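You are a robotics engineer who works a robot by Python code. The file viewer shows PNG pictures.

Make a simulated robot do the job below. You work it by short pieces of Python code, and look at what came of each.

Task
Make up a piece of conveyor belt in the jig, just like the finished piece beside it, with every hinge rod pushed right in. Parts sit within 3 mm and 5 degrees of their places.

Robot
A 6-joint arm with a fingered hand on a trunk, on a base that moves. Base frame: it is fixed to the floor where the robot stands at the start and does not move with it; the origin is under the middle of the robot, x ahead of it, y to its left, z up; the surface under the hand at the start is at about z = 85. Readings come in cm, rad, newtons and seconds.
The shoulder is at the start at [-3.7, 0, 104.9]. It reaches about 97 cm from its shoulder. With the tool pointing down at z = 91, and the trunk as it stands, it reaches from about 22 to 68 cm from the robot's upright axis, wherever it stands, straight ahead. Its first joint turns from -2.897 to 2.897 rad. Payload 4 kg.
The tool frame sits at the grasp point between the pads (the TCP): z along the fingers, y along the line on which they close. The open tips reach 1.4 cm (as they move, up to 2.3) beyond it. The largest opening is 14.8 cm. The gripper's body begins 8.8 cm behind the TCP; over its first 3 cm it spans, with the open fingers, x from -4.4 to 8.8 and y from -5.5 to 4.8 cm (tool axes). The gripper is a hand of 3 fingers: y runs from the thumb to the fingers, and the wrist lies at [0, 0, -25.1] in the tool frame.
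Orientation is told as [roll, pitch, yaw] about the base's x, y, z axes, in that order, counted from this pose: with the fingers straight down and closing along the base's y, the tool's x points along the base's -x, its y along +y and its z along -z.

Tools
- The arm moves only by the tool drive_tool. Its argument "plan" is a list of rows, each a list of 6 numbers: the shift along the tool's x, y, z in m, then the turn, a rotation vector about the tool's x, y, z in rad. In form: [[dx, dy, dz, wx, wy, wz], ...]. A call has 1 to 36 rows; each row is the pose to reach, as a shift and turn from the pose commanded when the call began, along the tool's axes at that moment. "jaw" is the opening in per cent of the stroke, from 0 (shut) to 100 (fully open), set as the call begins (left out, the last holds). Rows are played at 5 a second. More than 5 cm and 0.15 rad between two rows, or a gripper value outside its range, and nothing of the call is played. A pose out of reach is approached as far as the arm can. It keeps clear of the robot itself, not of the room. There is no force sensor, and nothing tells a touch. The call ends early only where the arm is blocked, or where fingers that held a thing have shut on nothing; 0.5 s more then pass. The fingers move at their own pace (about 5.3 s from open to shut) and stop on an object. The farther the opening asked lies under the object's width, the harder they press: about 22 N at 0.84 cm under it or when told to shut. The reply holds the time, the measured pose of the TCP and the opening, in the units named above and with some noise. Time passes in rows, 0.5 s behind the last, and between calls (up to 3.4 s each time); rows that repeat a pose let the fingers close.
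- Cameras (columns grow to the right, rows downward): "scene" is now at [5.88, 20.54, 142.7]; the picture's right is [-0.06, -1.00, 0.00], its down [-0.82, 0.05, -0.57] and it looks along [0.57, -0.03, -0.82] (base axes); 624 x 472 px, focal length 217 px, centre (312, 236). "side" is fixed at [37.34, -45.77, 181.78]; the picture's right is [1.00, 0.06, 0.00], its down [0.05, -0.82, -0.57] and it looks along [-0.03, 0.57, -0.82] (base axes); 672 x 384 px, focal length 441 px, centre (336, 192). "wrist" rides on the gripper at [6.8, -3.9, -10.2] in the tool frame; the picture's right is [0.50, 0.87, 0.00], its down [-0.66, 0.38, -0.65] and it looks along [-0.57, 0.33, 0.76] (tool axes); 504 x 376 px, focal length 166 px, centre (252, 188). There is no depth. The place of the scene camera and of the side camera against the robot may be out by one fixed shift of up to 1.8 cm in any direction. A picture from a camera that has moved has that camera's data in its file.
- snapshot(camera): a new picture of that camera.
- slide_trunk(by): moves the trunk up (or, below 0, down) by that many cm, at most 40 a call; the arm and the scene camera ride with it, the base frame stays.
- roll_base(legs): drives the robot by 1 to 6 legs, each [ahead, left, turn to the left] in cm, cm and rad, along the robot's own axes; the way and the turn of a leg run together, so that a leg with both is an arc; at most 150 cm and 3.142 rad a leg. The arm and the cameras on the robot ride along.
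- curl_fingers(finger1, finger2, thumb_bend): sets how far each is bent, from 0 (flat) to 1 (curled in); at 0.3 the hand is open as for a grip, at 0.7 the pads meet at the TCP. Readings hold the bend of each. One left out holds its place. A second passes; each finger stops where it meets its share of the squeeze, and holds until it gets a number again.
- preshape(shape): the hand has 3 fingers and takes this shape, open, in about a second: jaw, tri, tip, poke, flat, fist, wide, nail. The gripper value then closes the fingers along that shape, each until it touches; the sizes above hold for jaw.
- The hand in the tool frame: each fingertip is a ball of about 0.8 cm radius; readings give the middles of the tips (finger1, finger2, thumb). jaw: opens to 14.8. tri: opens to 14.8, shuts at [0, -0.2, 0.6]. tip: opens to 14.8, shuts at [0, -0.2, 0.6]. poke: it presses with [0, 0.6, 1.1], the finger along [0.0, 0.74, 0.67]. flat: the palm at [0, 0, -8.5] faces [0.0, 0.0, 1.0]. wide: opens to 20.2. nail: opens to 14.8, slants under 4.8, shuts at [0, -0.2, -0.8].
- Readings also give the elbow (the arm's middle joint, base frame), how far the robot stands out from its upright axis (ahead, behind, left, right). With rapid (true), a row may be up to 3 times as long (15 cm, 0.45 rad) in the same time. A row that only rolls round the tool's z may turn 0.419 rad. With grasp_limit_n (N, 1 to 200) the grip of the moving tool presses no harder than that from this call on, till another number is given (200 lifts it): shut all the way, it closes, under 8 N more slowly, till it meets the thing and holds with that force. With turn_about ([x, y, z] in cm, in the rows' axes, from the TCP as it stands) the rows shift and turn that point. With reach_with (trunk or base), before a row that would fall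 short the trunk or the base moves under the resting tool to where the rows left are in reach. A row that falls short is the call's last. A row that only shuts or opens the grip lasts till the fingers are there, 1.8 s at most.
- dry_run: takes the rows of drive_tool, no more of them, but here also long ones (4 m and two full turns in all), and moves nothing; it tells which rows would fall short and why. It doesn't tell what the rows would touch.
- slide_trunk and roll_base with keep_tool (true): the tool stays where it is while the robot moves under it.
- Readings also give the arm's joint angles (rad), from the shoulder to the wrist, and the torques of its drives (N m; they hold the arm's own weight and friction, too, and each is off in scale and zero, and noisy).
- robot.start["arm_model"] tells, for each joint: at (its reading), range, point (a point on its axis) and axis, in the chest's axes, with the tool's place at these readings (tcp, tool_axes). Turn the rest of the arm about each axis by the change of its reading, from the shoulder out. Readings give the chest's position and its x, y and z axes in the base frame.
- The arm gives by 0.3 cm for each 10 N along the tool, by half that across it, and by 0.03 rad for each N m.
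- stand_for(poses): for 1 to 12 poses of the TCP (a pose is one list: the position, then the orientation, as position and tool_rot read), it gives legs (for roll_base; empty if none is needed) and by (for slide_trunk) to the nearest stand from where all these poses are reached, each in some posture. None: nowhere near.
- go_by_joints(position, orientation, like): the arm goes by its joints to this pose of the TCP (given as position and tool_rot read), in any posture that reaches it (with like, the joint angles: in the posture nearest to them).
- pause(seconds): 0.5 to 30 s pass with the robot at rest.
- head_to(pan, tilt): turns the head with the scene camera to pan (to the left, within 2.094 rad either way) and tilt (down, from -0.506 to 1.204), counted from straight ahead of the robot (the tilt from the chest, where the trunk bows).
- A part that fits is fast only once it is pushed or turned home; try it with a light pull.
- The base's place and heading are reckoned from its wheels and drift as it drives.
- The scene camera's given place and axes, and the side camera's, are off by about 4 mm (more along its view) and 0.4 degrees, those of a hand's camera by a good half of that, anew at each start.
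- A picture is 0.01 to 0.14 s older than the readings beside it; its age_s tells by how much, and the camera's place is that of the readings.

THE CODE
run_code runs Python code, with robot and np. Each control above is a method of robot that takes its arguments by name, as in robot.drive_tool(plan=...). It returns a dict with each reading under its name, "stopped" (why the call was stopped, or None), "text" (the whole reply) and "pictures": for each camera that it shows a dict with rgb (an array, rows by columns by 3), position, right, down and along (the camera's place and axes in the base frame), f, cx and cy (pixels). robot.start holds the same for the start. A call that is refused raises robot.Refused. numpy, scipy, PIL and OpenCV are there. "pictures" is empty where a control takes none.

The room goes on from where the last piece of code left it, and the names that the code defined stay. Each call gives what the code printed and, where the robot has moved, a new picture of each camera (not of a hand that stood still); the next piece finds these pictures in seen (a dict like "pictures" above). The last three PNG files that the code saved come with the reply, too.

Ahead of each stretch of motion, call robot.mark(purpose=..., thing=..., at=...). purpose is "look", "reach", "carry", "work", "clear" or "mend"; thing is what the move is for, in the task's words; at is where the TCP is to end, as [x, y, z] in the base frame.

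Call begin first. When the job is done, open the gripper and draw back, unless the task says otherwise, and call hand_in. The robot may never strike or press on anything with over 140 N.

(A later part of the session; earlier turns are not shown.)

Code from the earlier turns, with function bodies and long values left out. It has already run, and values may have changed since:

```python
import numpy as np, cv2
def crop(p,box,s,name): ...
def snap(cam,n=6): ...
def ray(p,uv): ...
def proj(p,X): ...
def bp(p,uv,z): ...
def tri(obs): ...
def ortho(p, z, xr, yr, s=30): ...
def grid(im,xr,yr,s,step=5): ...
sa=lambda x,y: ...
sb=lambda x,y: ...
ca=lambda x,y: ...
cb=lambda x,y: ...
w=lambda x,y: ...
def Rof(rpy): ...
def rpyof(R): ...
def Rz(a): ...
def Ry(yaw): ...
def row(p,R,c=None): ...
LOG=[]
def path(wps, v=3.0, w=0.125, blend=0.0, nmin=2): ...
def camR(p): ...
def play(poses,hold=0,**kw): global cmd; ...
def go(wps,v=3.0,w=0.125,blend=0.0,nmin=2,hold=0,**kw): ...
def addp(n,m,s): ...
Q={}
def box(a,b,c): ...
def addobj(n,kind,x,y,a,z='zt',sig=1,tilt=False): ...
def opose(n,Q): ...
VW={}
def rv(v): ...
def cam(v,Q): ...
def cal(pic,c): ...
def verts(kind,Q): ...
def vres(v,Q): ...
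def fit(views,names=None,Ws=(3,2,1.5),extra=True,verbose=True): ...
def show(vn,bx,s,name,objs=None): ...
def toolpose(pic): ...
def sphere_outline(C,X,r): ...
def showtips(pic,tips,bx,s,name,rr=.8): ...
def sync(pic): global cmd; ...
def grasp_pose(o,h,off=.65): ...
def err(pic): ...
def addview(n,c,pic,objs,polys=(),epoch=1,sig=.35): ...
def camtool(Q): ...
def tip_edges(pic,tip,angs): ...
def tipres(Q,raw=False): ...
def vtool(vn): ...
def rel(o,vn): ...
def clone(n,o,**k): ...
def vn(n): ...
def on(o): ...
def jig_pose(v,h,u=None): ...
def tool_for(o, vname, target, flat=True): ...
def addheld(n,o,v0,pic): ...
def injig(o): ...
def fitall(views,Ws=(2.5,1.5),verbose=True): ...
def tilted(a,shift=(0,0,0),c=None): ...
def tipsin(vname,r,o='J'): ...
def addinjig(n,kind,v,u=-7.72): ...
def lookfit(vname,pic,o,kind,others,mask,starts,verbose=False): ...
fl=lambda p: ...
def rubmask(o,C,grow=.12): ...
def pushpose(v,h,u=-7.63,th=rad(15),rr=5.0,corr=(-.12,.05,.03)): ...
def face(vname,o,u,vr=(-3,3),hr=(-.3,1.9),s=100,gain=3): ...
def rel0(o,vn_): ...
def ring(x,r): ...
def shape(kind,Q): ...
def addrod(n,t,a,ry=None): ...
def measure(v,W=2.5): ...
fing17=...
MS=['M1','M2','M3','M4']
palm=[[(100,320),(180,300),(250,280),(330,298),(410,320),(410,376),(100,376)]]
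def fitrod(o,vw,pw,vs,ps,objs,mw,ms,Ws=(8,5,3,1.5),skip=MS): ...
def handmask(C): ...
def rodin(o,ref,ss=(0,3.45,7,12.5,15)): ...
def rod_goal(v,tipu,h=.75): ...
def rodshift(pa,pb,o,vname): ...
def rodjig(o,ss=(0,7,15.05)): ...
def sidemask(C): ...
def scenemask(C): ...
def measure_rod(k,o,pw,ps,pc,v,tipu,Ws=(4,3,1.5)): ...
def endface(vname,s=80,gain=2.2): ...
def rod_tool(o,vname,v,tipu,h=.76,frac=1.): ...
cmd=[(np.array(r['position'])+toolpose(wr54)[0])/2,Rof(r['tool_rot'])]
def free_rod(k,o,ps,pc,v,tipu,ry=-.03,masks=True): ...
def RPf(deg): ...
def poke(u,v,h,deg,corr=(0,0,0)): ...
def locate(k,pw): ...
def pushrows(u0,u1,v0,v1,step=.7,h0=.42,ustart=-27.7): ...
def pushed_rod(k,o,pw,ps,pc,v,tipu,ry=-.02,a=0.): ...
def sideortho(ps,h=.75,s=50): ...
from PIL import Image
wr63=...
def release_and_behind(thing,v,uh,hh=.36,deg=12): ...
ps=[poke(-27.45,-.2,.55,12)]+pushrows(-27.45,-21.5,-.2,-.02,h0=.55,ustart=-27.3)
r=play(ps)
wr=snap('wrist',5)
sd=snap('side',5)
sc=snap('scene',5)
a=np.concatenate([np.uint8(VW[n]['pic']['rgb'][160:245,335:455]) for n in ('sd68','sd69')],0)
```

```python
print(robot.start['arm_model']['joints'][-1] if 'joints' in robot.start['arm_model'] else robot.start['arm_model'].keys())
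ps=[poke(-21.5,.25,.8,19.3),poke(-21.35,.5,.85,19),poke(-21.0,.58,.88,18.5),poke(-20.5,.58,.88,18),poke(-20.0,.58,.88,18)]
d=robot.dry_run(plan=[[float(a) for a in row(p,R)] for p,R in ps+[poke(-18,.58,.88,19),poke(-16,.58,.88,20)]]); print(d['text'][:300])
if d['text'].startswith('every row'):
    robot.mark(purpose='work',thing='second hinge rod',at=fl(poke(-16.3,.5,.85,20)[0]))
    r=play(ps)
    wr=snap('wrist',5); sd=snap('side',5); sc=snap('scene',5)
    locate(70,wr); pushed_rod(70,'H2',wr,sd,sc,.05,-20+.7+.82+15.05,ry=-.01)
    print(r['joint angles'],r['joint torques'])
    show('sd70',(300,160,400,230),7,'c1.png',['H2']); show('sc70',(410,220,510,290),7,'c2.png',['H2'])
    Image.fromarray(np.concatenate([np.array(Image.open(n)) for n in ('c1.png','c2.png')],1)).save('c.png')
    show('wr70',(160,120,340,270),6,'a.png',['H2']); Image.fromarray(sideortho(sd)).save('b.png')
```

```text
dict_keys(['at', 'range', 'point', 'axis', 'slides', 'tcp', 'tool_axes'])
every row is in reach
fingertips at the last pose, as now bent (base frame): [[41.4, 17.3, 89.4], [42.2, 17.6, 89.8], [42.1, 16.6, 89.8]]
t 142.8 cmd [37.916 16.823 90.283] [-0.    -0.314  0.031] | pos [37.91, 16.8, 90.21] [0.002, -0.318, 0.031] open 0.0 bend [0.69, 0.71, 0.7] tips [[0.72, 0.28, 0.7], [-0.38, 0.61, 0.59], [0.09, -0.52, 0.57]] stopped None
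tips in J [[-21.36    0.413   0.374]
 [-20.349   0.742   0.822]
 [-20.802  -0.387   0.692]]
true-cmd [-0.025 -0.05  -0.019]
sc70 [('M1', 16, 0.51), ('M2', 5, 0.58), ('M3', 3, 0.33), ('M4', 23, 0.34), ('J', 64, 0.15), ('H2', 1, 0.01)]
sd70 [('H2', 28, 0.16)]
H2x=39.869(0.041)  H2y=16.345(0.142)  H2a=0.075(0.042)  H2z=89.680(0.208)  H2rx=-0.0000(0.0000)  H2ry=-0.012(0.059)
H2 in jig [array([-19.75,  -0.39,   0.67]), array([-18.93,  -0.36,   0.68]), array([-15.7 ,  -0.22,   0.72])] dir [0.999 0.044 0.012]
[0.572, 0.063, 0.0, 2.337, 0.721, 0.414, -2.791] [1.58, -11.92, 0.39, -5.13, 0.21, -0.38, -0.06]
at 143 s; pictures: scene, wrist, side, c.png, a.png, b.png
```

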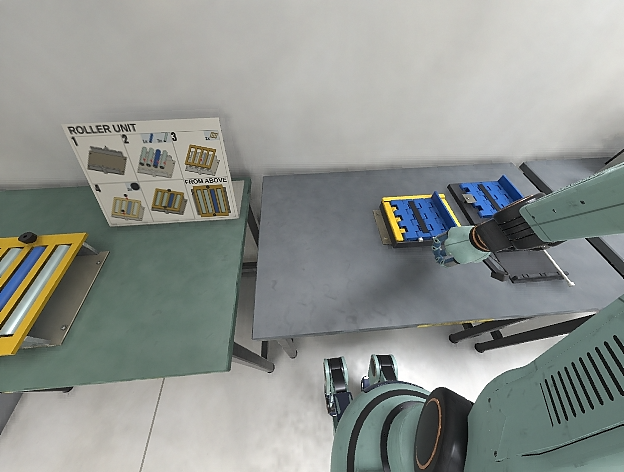

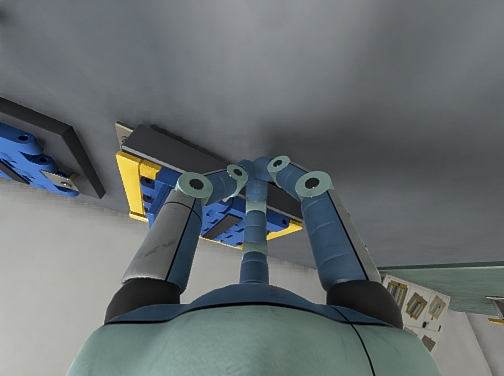

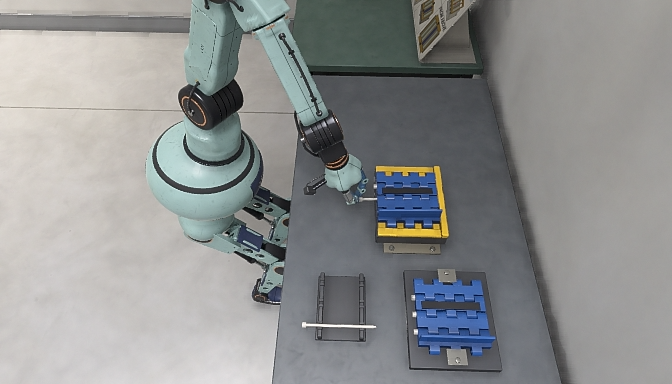

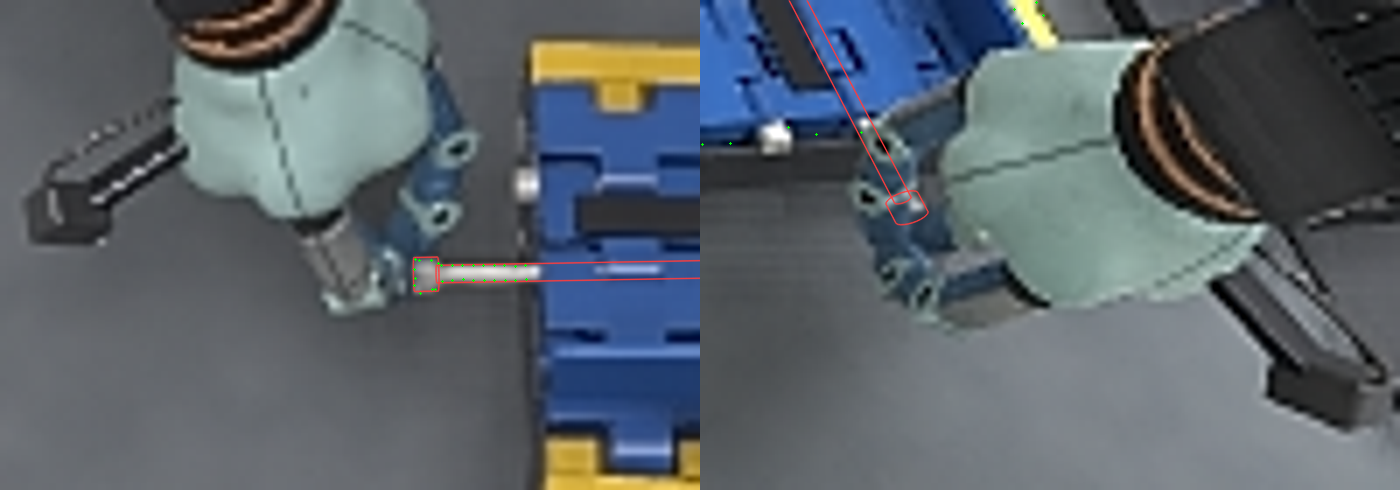

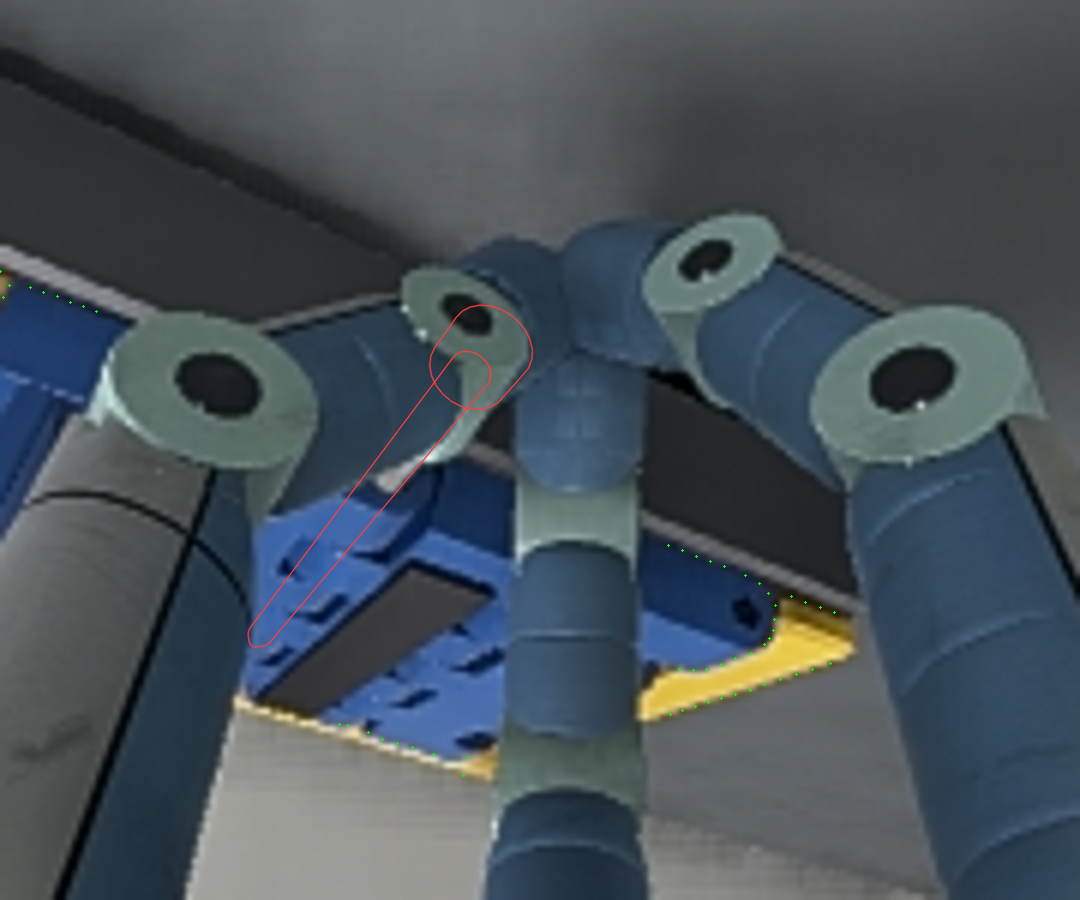

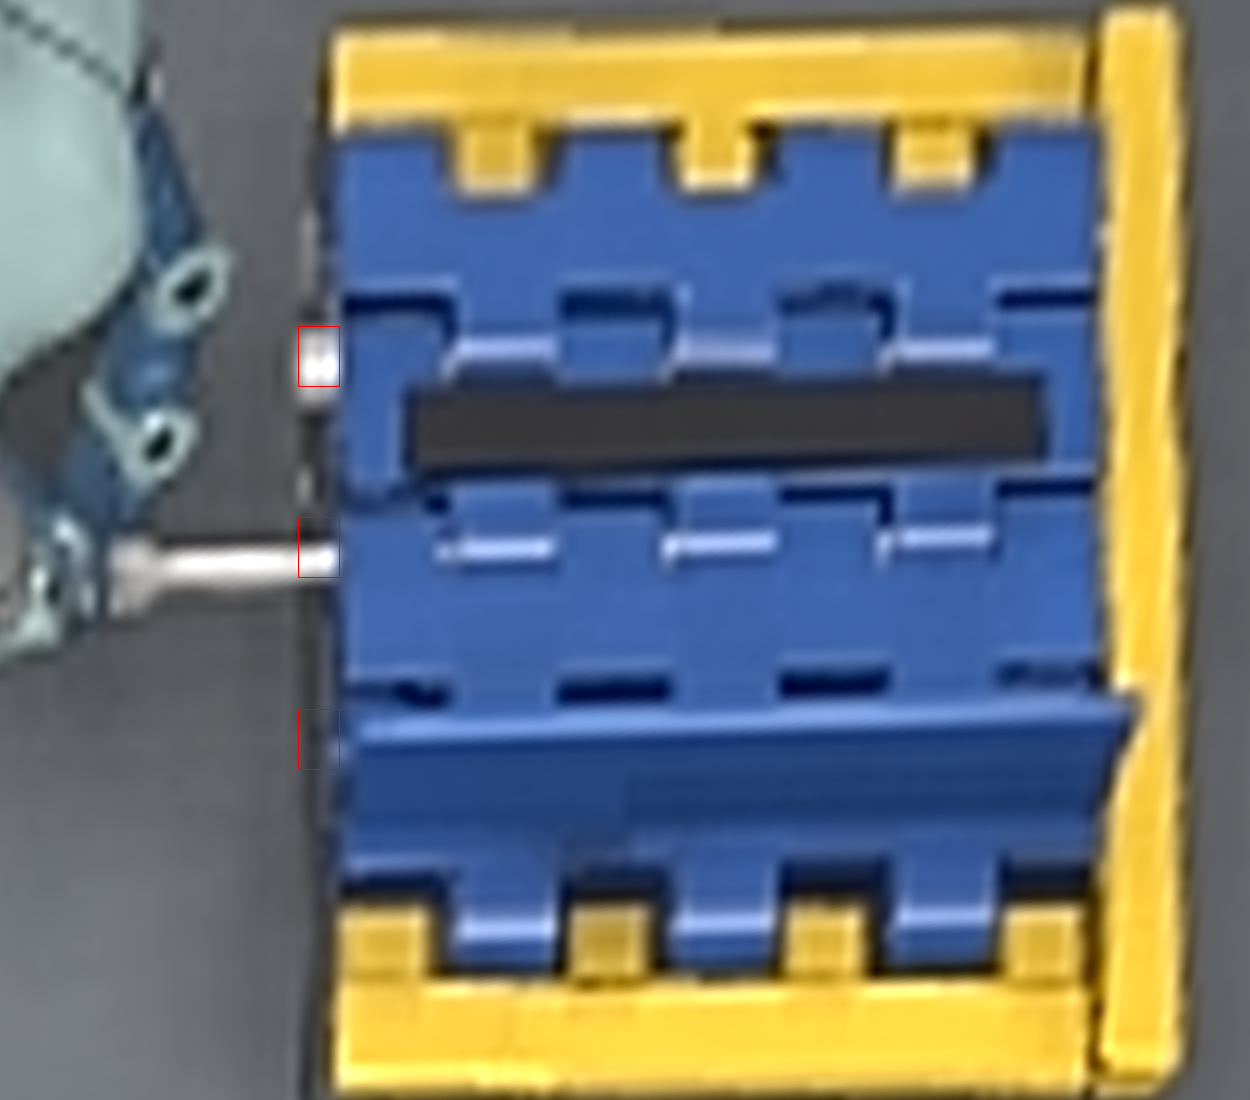

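```python
us=[-19.5,-18.9,-18.3,-17.7,-17.1,-16.65,-16.35,-16.15]
ps=[poke(u,np.interp(u,[-20,-17],[.58,.88]),np.interp(u,[-20,-17],[.88,1.0]),np.interp(u,[-20,-17],[18,21])) for u in us]
d=robot.dry_run(plan=[[float(a) for a in row(p,R)] for p,R in ps]); print(d['text'][:300], robot.start['arm_model']['range'])
if d['text'].startswith('every row'):
    robot.mark(purpose='work',thing='second hinge rod',at=fl(ps[-1][0]))
    r=play(ps)
    wr=snap('wrist',5); sd=snap('side',5); sc=snap('scene',5)
    locate(71,wr)
    print(r['joint angles'],r['joint torques'])
    crop(sd,(330,150,430,230),10,'c.png')
    crop(wr,(130,100,340,270),6,'a.png'); Image.fromarray(sideortho(sd)).save('b.png')
```

```text
every row is in reach
fingertips at the last pose, as now bent (base frame): [[41.3, 17.5, 89.4], [42.3, 17.8, 89.9], [42.0, 16.7, 89.8]] [[-2.86234, 2.86234], [-1.46608, 2.05949], [0.0, 0.0], [0.03491, 2.56563], [-2.86234, 2.86234], [-2.00713, 2.00713], [-3.00197, 3.00197]]
t 144.9 cmd [41.735 17.242 90.357] [ 0.    -0.367  0.031] | pos [41.71, 17.27, 90.33] [0.003, -0.371, 0.029] open 0.0 bend [0.69, 0.7, 0.7] tips [[0.82, 0.42, 0.65], [-0.38, 0.61, 0.59], [0.09, -0.52, 0.57]] stopped None
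tips in J [[-17.625   0.924   0.496]
 [-16.529   1.11    0.989]
 [-16.975  -0.019   0.83 ]]
true-cmd [-0.062  0.016  0.041]
[0.524, 0.106, 0.0, 2.276, 0.803, 0.389, -2.819] [1.41, -12.57, 0.2, -5.11, 0.28, -0.37, -0.06]
at 145 s; pictures: scene, wrist, side, c.png, a.png, b.png
```

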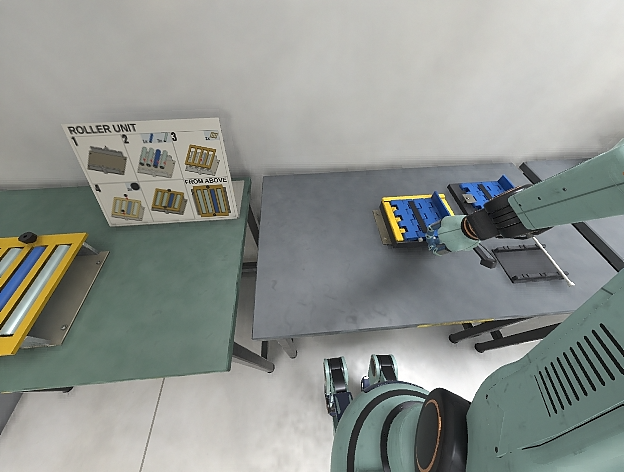

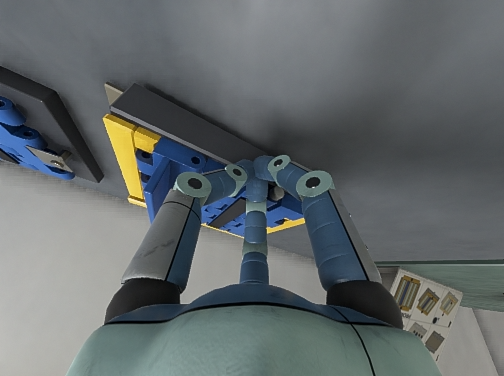

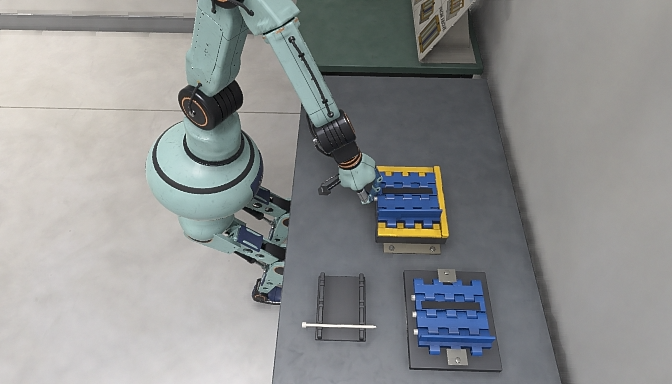

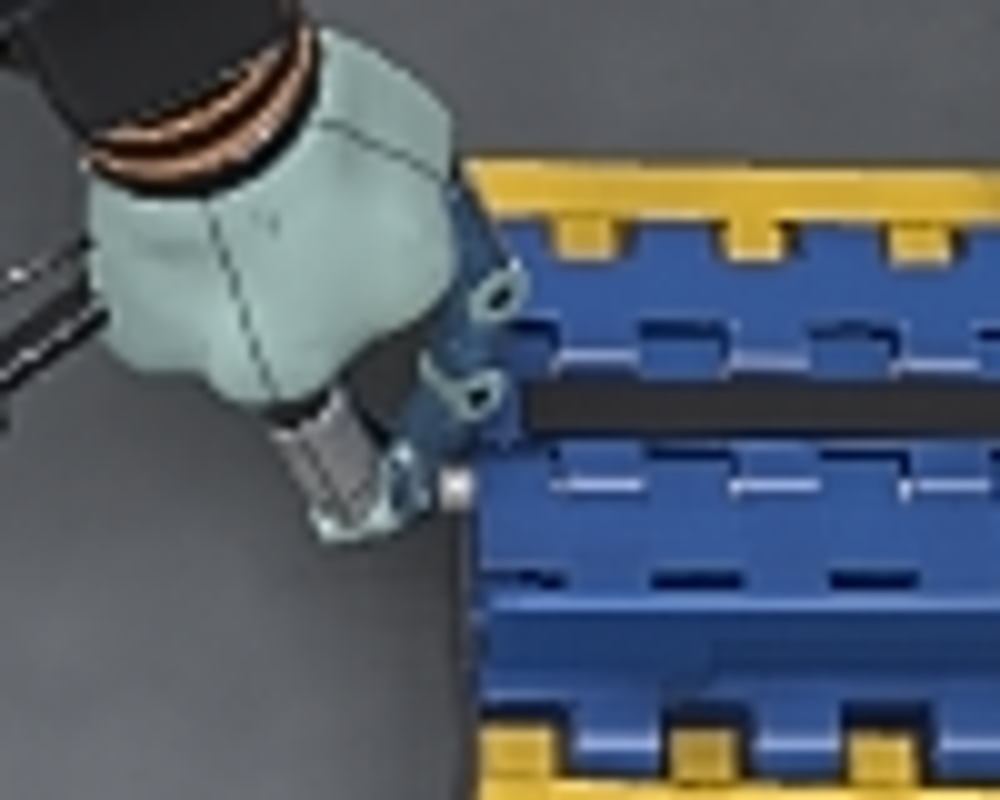

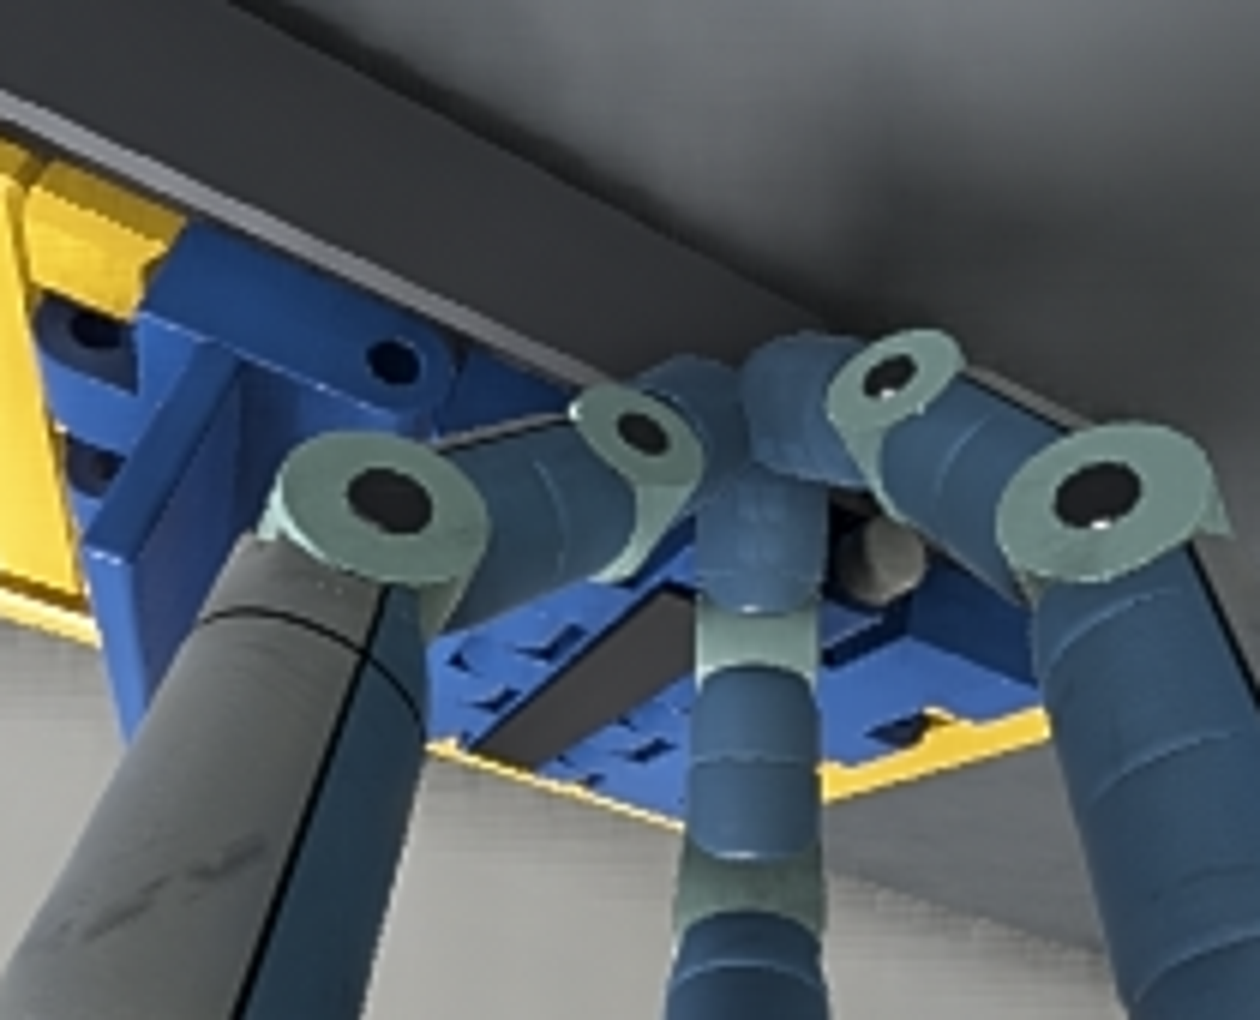

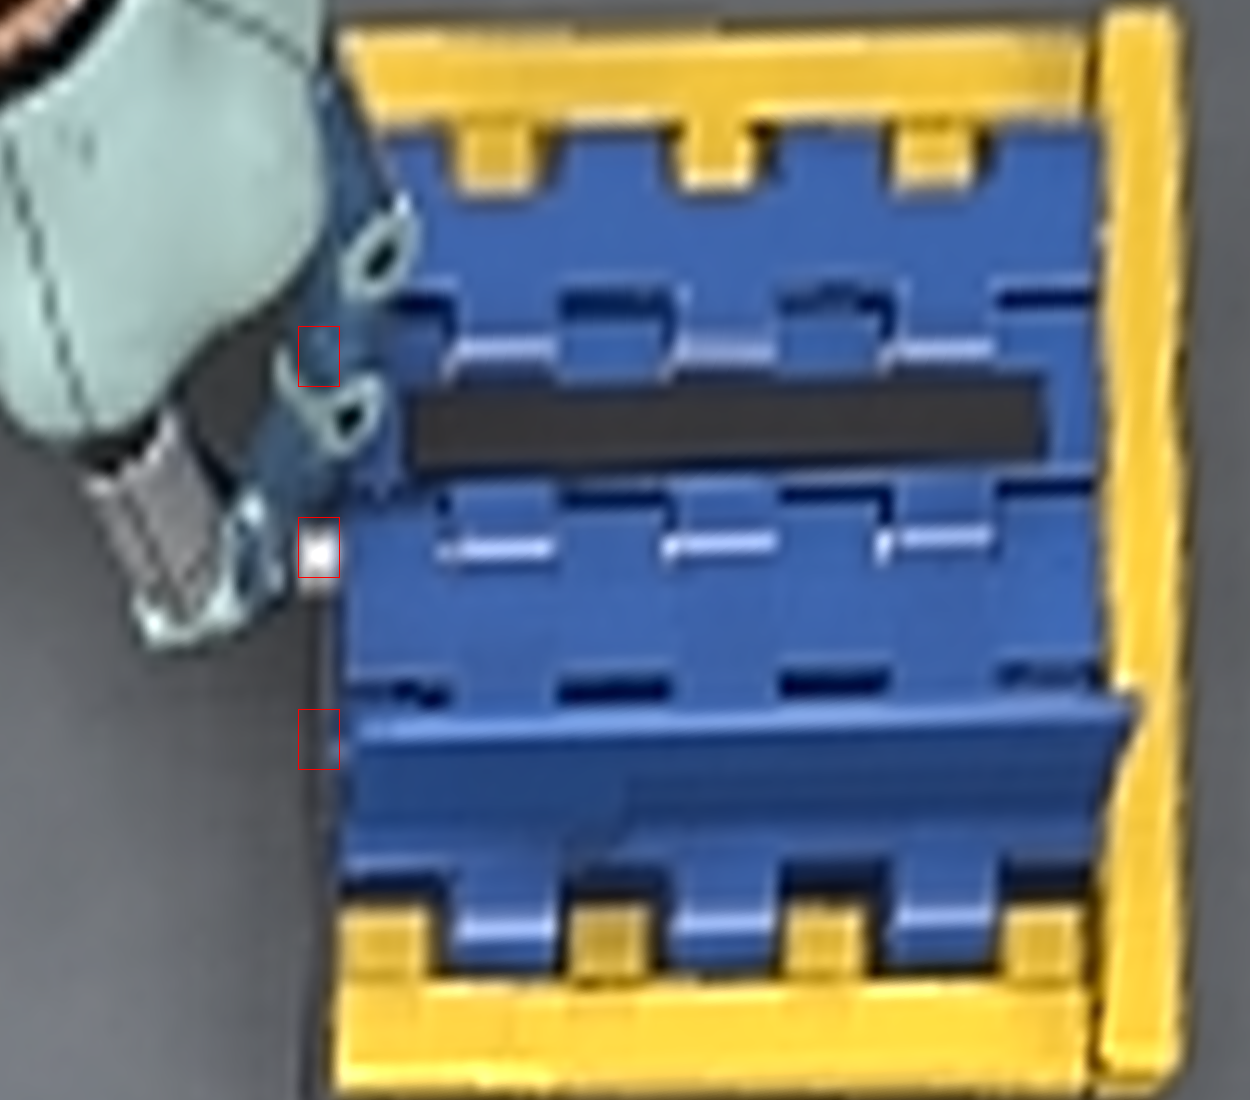

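```python
ps=[poke(-15.95,.92,1.0,21.3),poke(-15.75,.96,1.0,21.5)]
robot.mark(purpose='work',thing='second hinge rod',at=fl(ps[-1][0]))
r=play(ps)
wr=snap('wrist',5); sd=snap('side',5); sc=snap('scene',5)
locate(72,wr)
print(r['joint angles'],r['joint torques'])
crop(sd,(330,150,430,230),10,'c.png')
Image.fromarray(endface('wr72')).save('a.png'); Image.fromarray(sideortho(sd)).save('b.png')
```

```text
t 145.8 cmd [42.129 17.334 90.349] [ 0.    -0.375  0.031] | pos [41.78, 17.38, 90.29] [0.007, -0.376, 0.029] open 0.0 bend [0.69, 0.71, 0.7] tips [[0.81, 0.37, 0.62], [-0.41, 0.72, 0.51], [0.04, -0.55, 0.52]] stopped None
tips in J [[-17.558   0.988   0.522]
 [-16.463   1.335   1.073]
 [-16.878   0.066   0.892]]
true-cmd [-0.393  0.041  0.045]
[0.522, 0.108, 0.0, 2.278, 0.819, 0.386, -2.831] [-0.14, -13.79, 0.34, -8.5, 0.7, -0.93, -0.03]
at 146 s; pictures: scene, wrist, side, c.png, a.png, b.png
```

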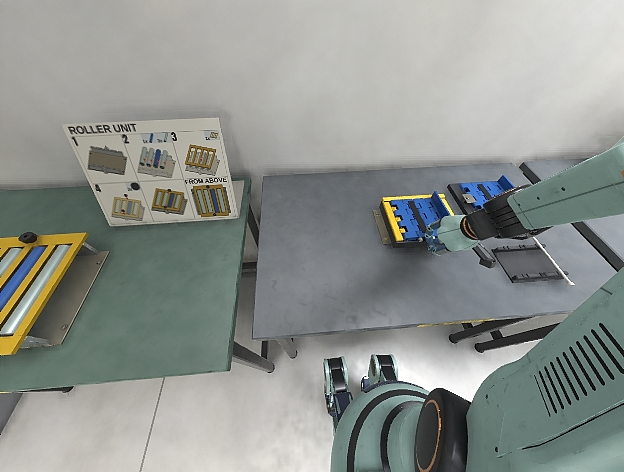

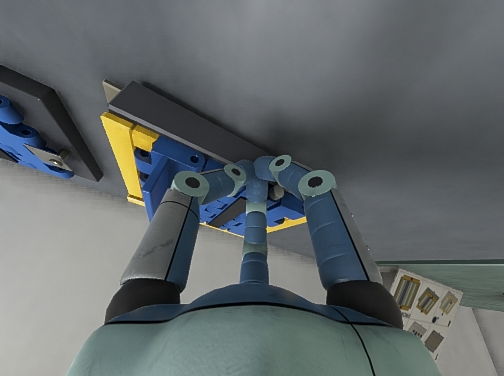

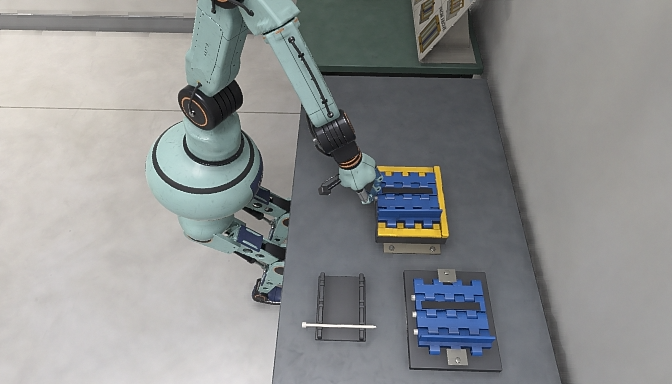

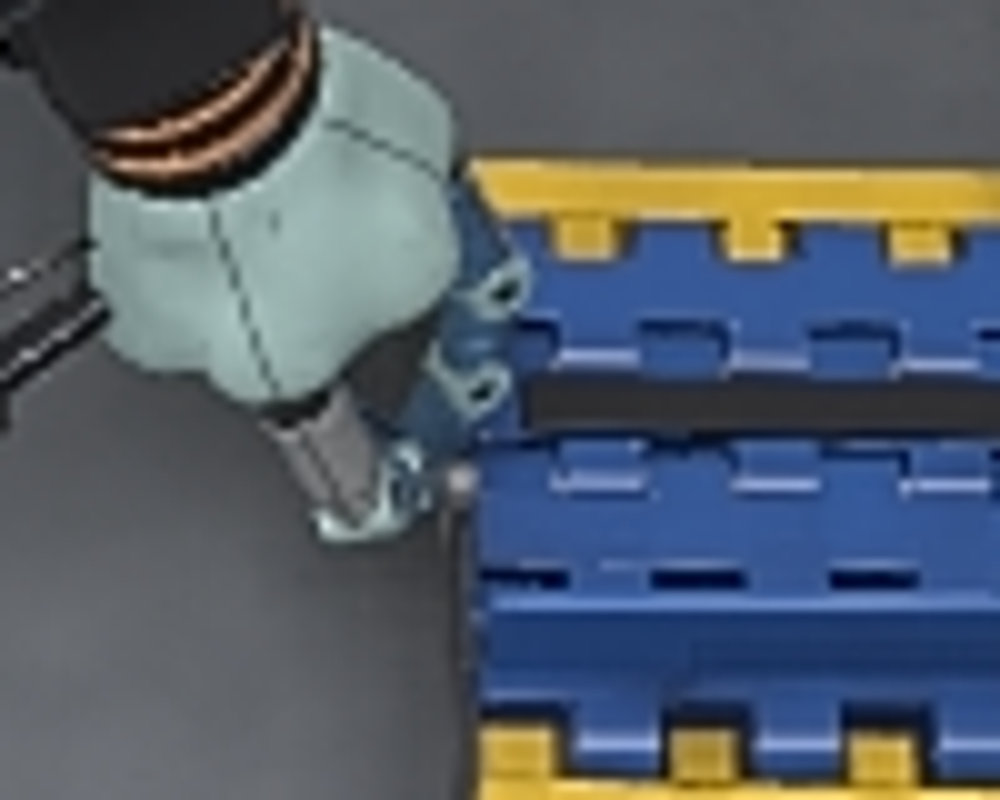

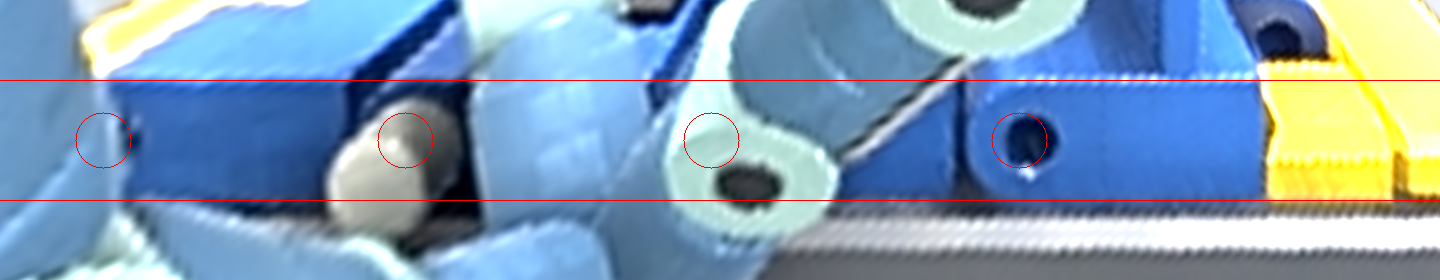

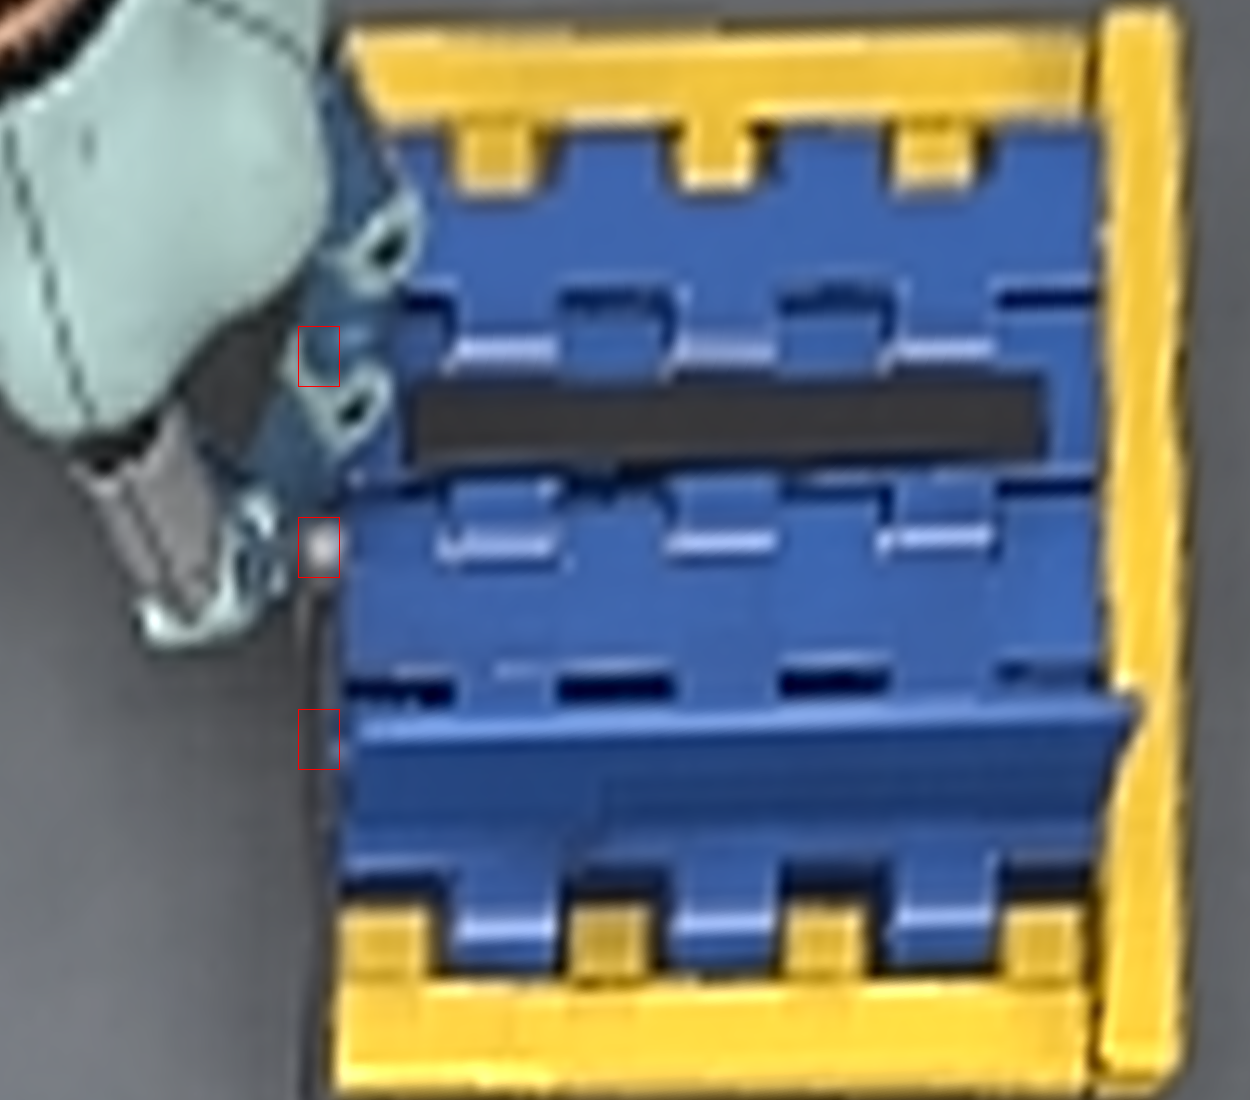

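```python
t3,R3_=opose('R3',Q)
hov=t3+R3_@[6.65,.09,2.8]-[.06,-.08,-.02]
g=poke(-18.7,.5,1.6,18.5)
wps=[(jig_pose(-3.5,3.4,-21.5)[0],RPf(12)),(hov+[.3,3,.8],Ry(.03)),(hov,Ry(.03))]
d=robot.dry_run(plan=[[float(a) for a in row(p,R)] for p,R in [g]+wps+[(hov-[0,0,2.2],Ry(.03))]]); print(d['text'][:300])
if d['text'].startswith('every row'):
    robot.mark(purpose='clear',thing='second hinge rod',at=fl(g[0]))
    r=play([poke(-16.8,.92,1.05,20.5),g])
    wr73=snap('wrist',4); locate(73,wr73)
    robot.mark(purpose='reach',thing='third hinge rod',at=fl(hov-[0,0,2.1]))
    r=go(wps,v=3,blend=.6,jaw=17)
    wr=snap('wrist',5); sd=snap('side',6); sc=snap('scene',6)
    Image.fromarray(sideortho(sd)).save('a.png')
    Image.fromarray(endface('wr73')).save('b.png')
    addview('wr74','w',wr,['R3'],fing17+palm)
    fit(['wr74'],vn('wr74'),Ws=(4,3,1.5),extra=False)
    rel0('R3','wr74'); print('true-cmd',vtool('wr74')[0]-cmd[0]); err(wr)
    show('wr74',(120,0,400,300),4,'c.png')
```

```text
every row is in reach
fingertips at the last pose, as now bent (base frame): [[34.5, -15.0, 87.8], [35.7, -14.7, 87.9], [35.3, -15.9, 87.9]]
t 146.7 cmd [39.214 16.784 90.995] [-0.    -0.323  0.031] | pos [39.34, 16.61, 91.07] [-0.001, -0.326, 0.031] open 0.01 bend [0.7, 0.72, 0.71] tips [[0.63, 0.26, 0.58], [-0.15, 0.59, 0.4], [0.01, -0.46, 0.42]] stopped None
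tips in J [[-19.996   0.237   1.319]
 [-19.316   0.566   1.741]
 [-19.461  -0.484   1.669]]
true-cmd [-0.012 -0.125  0.076]
t 149.9 cmd [ 35.279 -15.366  90.609] [0.   0.   0.03] | pos [35.44, -15.29, 90.57] [0.001, -0.004, 0.03] open 2.64 bend [0.63, 0.63, 0.62] tips [[1.79, 1.04, 0.57], [-1.81, 1.03, 0.59], [0.0, -2.1, 0.62]] stopped None
wr74 [('R3', 110, 0.41)]

tcp in R3 [6.759 0.168 2.767] rot [ 0.    -0.001  0.   ]
true-cmd [ 0.167  0.001 -0.053]
err [0.108 0.024 0.002] [ 0.    -0.001  0.001]
at 150 s; pictures: scene, wrist, side, a.png, b.png, c.png
```

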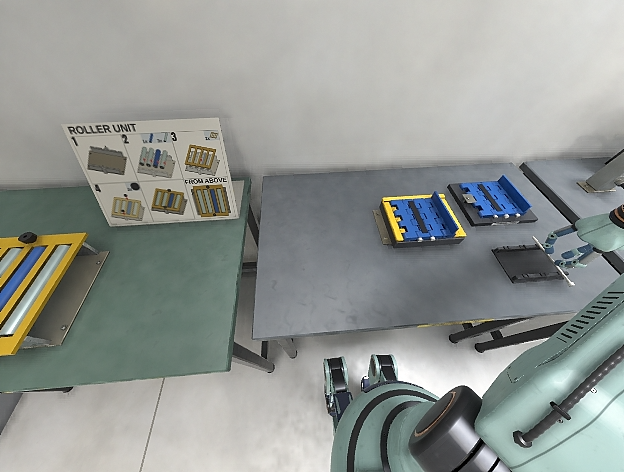

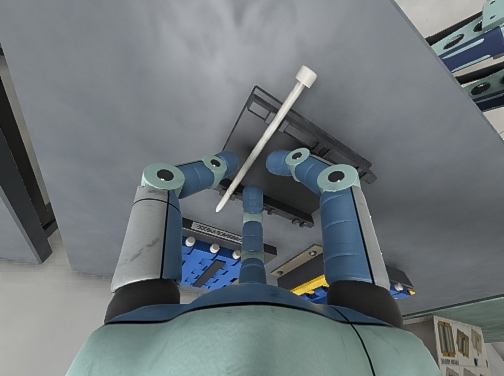

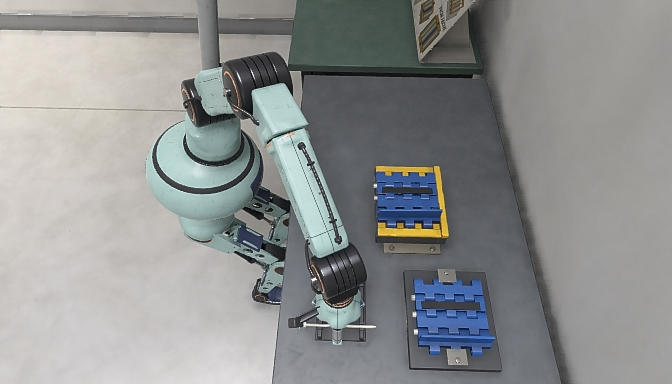

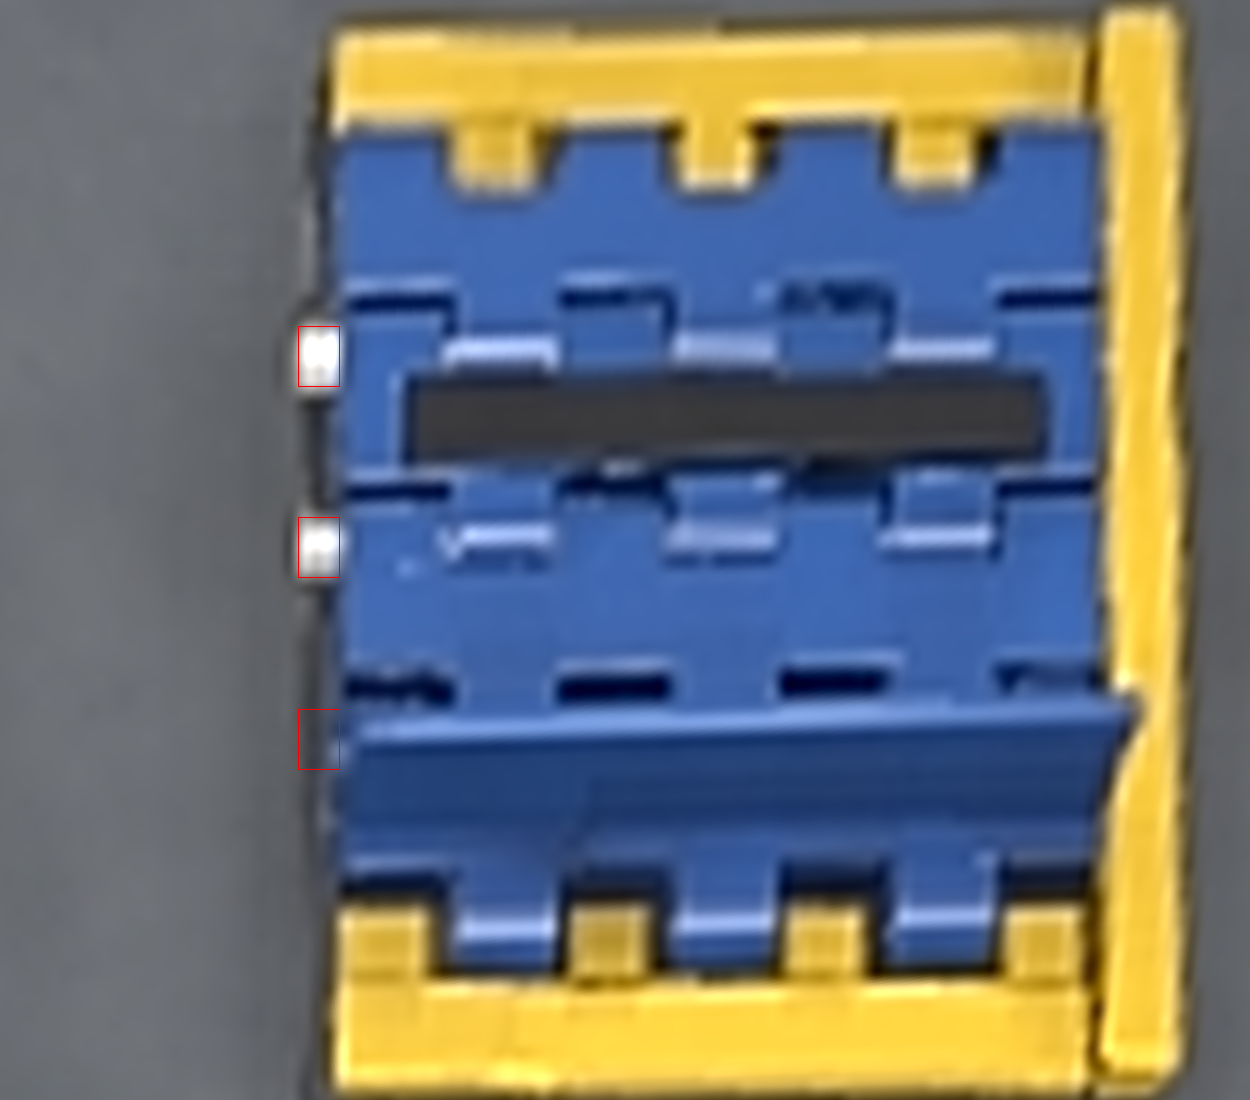

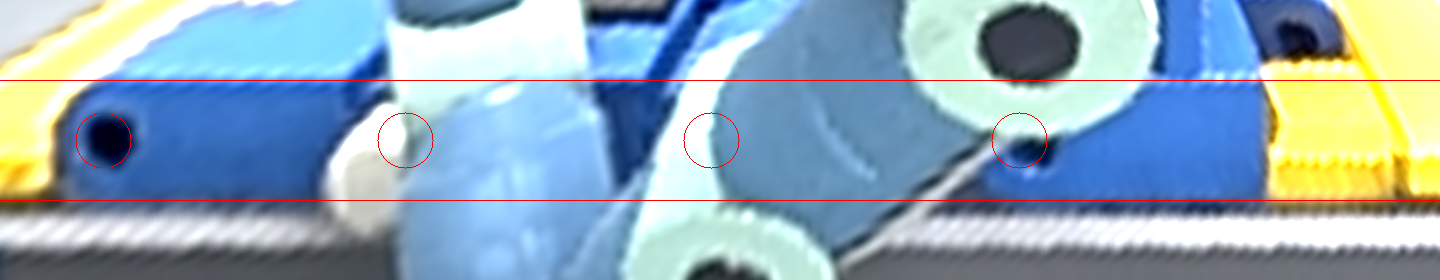

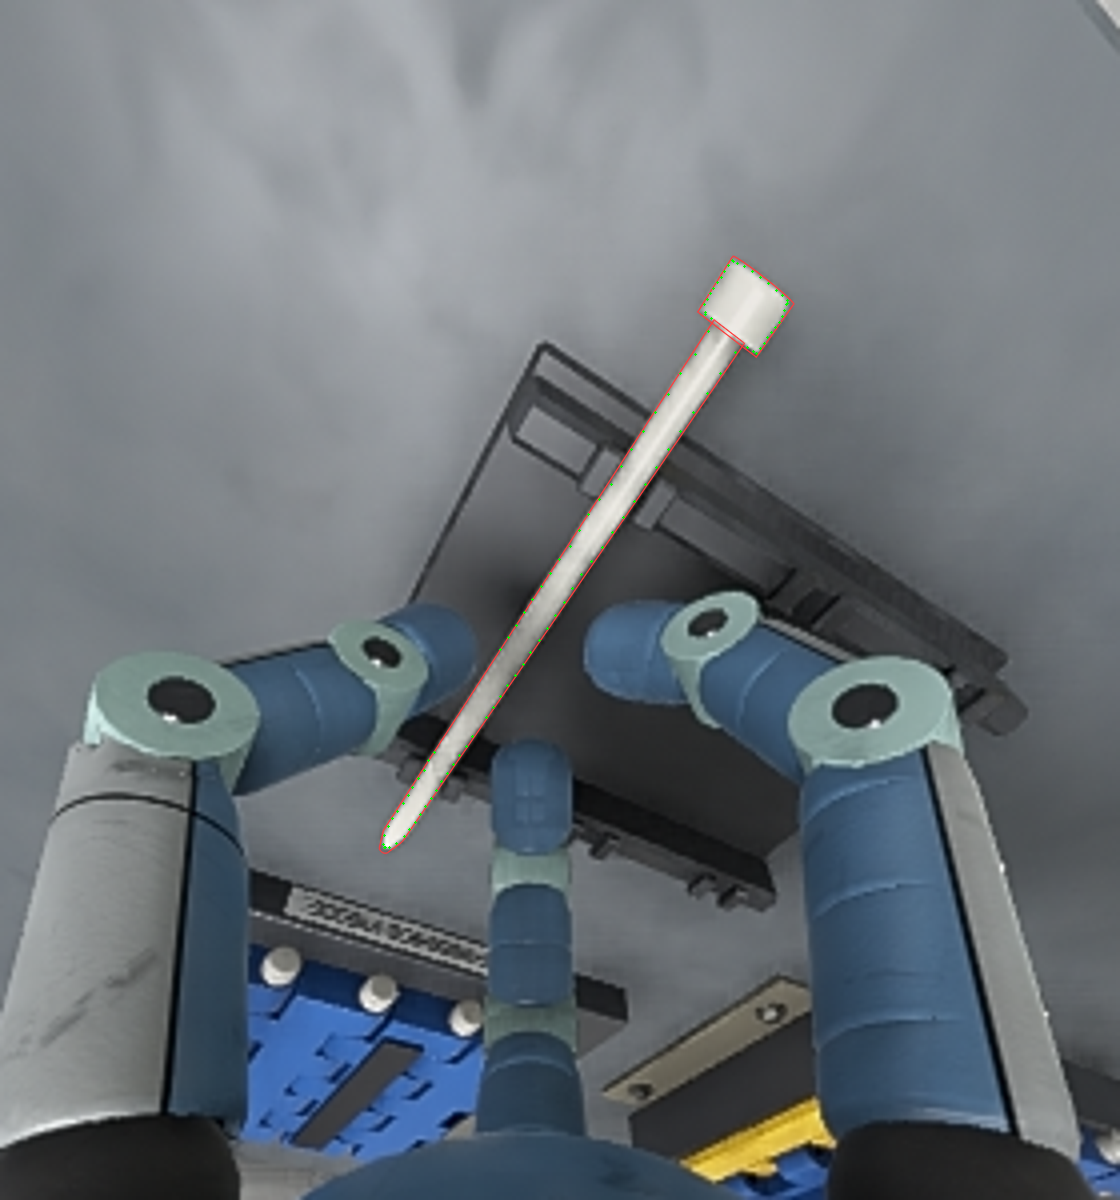

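```python
addview('sd74','s',sd,MS+['J'],rubmask('M2',cal(sd,'s'),.25)); addview('sc74','c',sc,MS+['J'],rubmask('M2',cal(sc,'c'),.25))
g=cmd[0]+[-.08,-.08,-2.07]
robot.mark(purpose='reach',thing='third hinge rod',at=fl(g))
r=play([(cmd[0]+[-.05,-.05,-.8],cmd[1]),(g+[0,0,.45],cmd[1]),(g,cmd[1])],grasp_limit_n=8)
wr=snap('wrist',5); wr75=wr
addview('wr75','w',wr,['R3'],fing17+palm)
fit(['wr75'],vn('wr75'),Ws=(4,3,1.5),extra=False)
rel0('R3','wr75'); print('true-cmd',vtool('wr75')[0]-cmd[0]); err(wr)
e=R3_.T@(vtool('wr75')[0]-t3)-[6.67,.09,.70]; print(e)
wr76=wr77=wr75
if abs(e[1])<.08 and abs(e[2])<.07:
    r=robot.curl_fingers(finger1=.645,finger2=.645,thumb_bend=.655); print(r['bend'],r['fingertips'])
    r=robot.curl_fingers(thumb_bend=.70); print(r['bend'],r['fingertips'])
    wr76=wr77=snap('wrist',4)
    ok=rodshift(wr75,wr76,'R3','wr75'); print(ok)
    if ok:
        robot.mark(purpose='carry',thing='third hinge rod',at=fl(tool_for('R3','wr75',rod_goal(-3.9,-15.9))[0]))
        r=play([(cmd[0]+[0,0,.4],cmd[1]),(cmd[0]+[0,0,1.1],cmd[1])])
        wr77=snap('wrist',4); print(rodshift(wr76,wr77,'R3','wr75'))
im=np.concatenate([np.uint8(p['rgb'][50:250,190:350]) for p in (wr75,wr77,wr63)],1)
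Image.fromarray(im).resize((480*3,200*3),Image.BICUBIC).save('a.png')
for m in MS: injig(m); print(on(m))
```

```text
t 150.9 cmd [ 35.199 -15.446  88.539] [0.   0.   0.03] | pos [35.3, -15.53, 88.55] [0.0, -0.004, 0.03] open 2.64 bend [0.63, 0.63, 0.62] tips [[1.79, 1.04, 0.57], [-1.81, 1.03, 0.59], [0.0, -2.1, 0.62]] stopped None
wr75 [('R3', 112, 0.45)]

tcp in R3 [6.661 0.023 0.778] rot [ 0.001 -0.005 -0.001]
true-cmd [ 0.153 -0.067  0.028]
err [ 0.142 -0.139  0.076] [ 0.001 -0.005 -0.001]
[-0.009 -0.067  0.078]
M1 in jig [-7.62  5.79  0.  ] [0. 0. 0.] u0 -7.76
['M1x', 'M1y', 'M1a']
M2 in jig [-7.62  2.02  0.  ] [0. 0. 0.] u0 -7.76
['M2x', 'M2y', 'M2a']
M3 in jig [-7.62 -1.81  0.  ] [0. 0. 0.] u0 -7.76
['M3x', 'M3y', 'M3a']
M4 in jig [-7.68 -5.66  0.  ] [0. 0. 0.] u0 -7.76
['M4x', 'M4y', 'M4a']
at 151 s; pictures: scene, wrist, side, a.png
```

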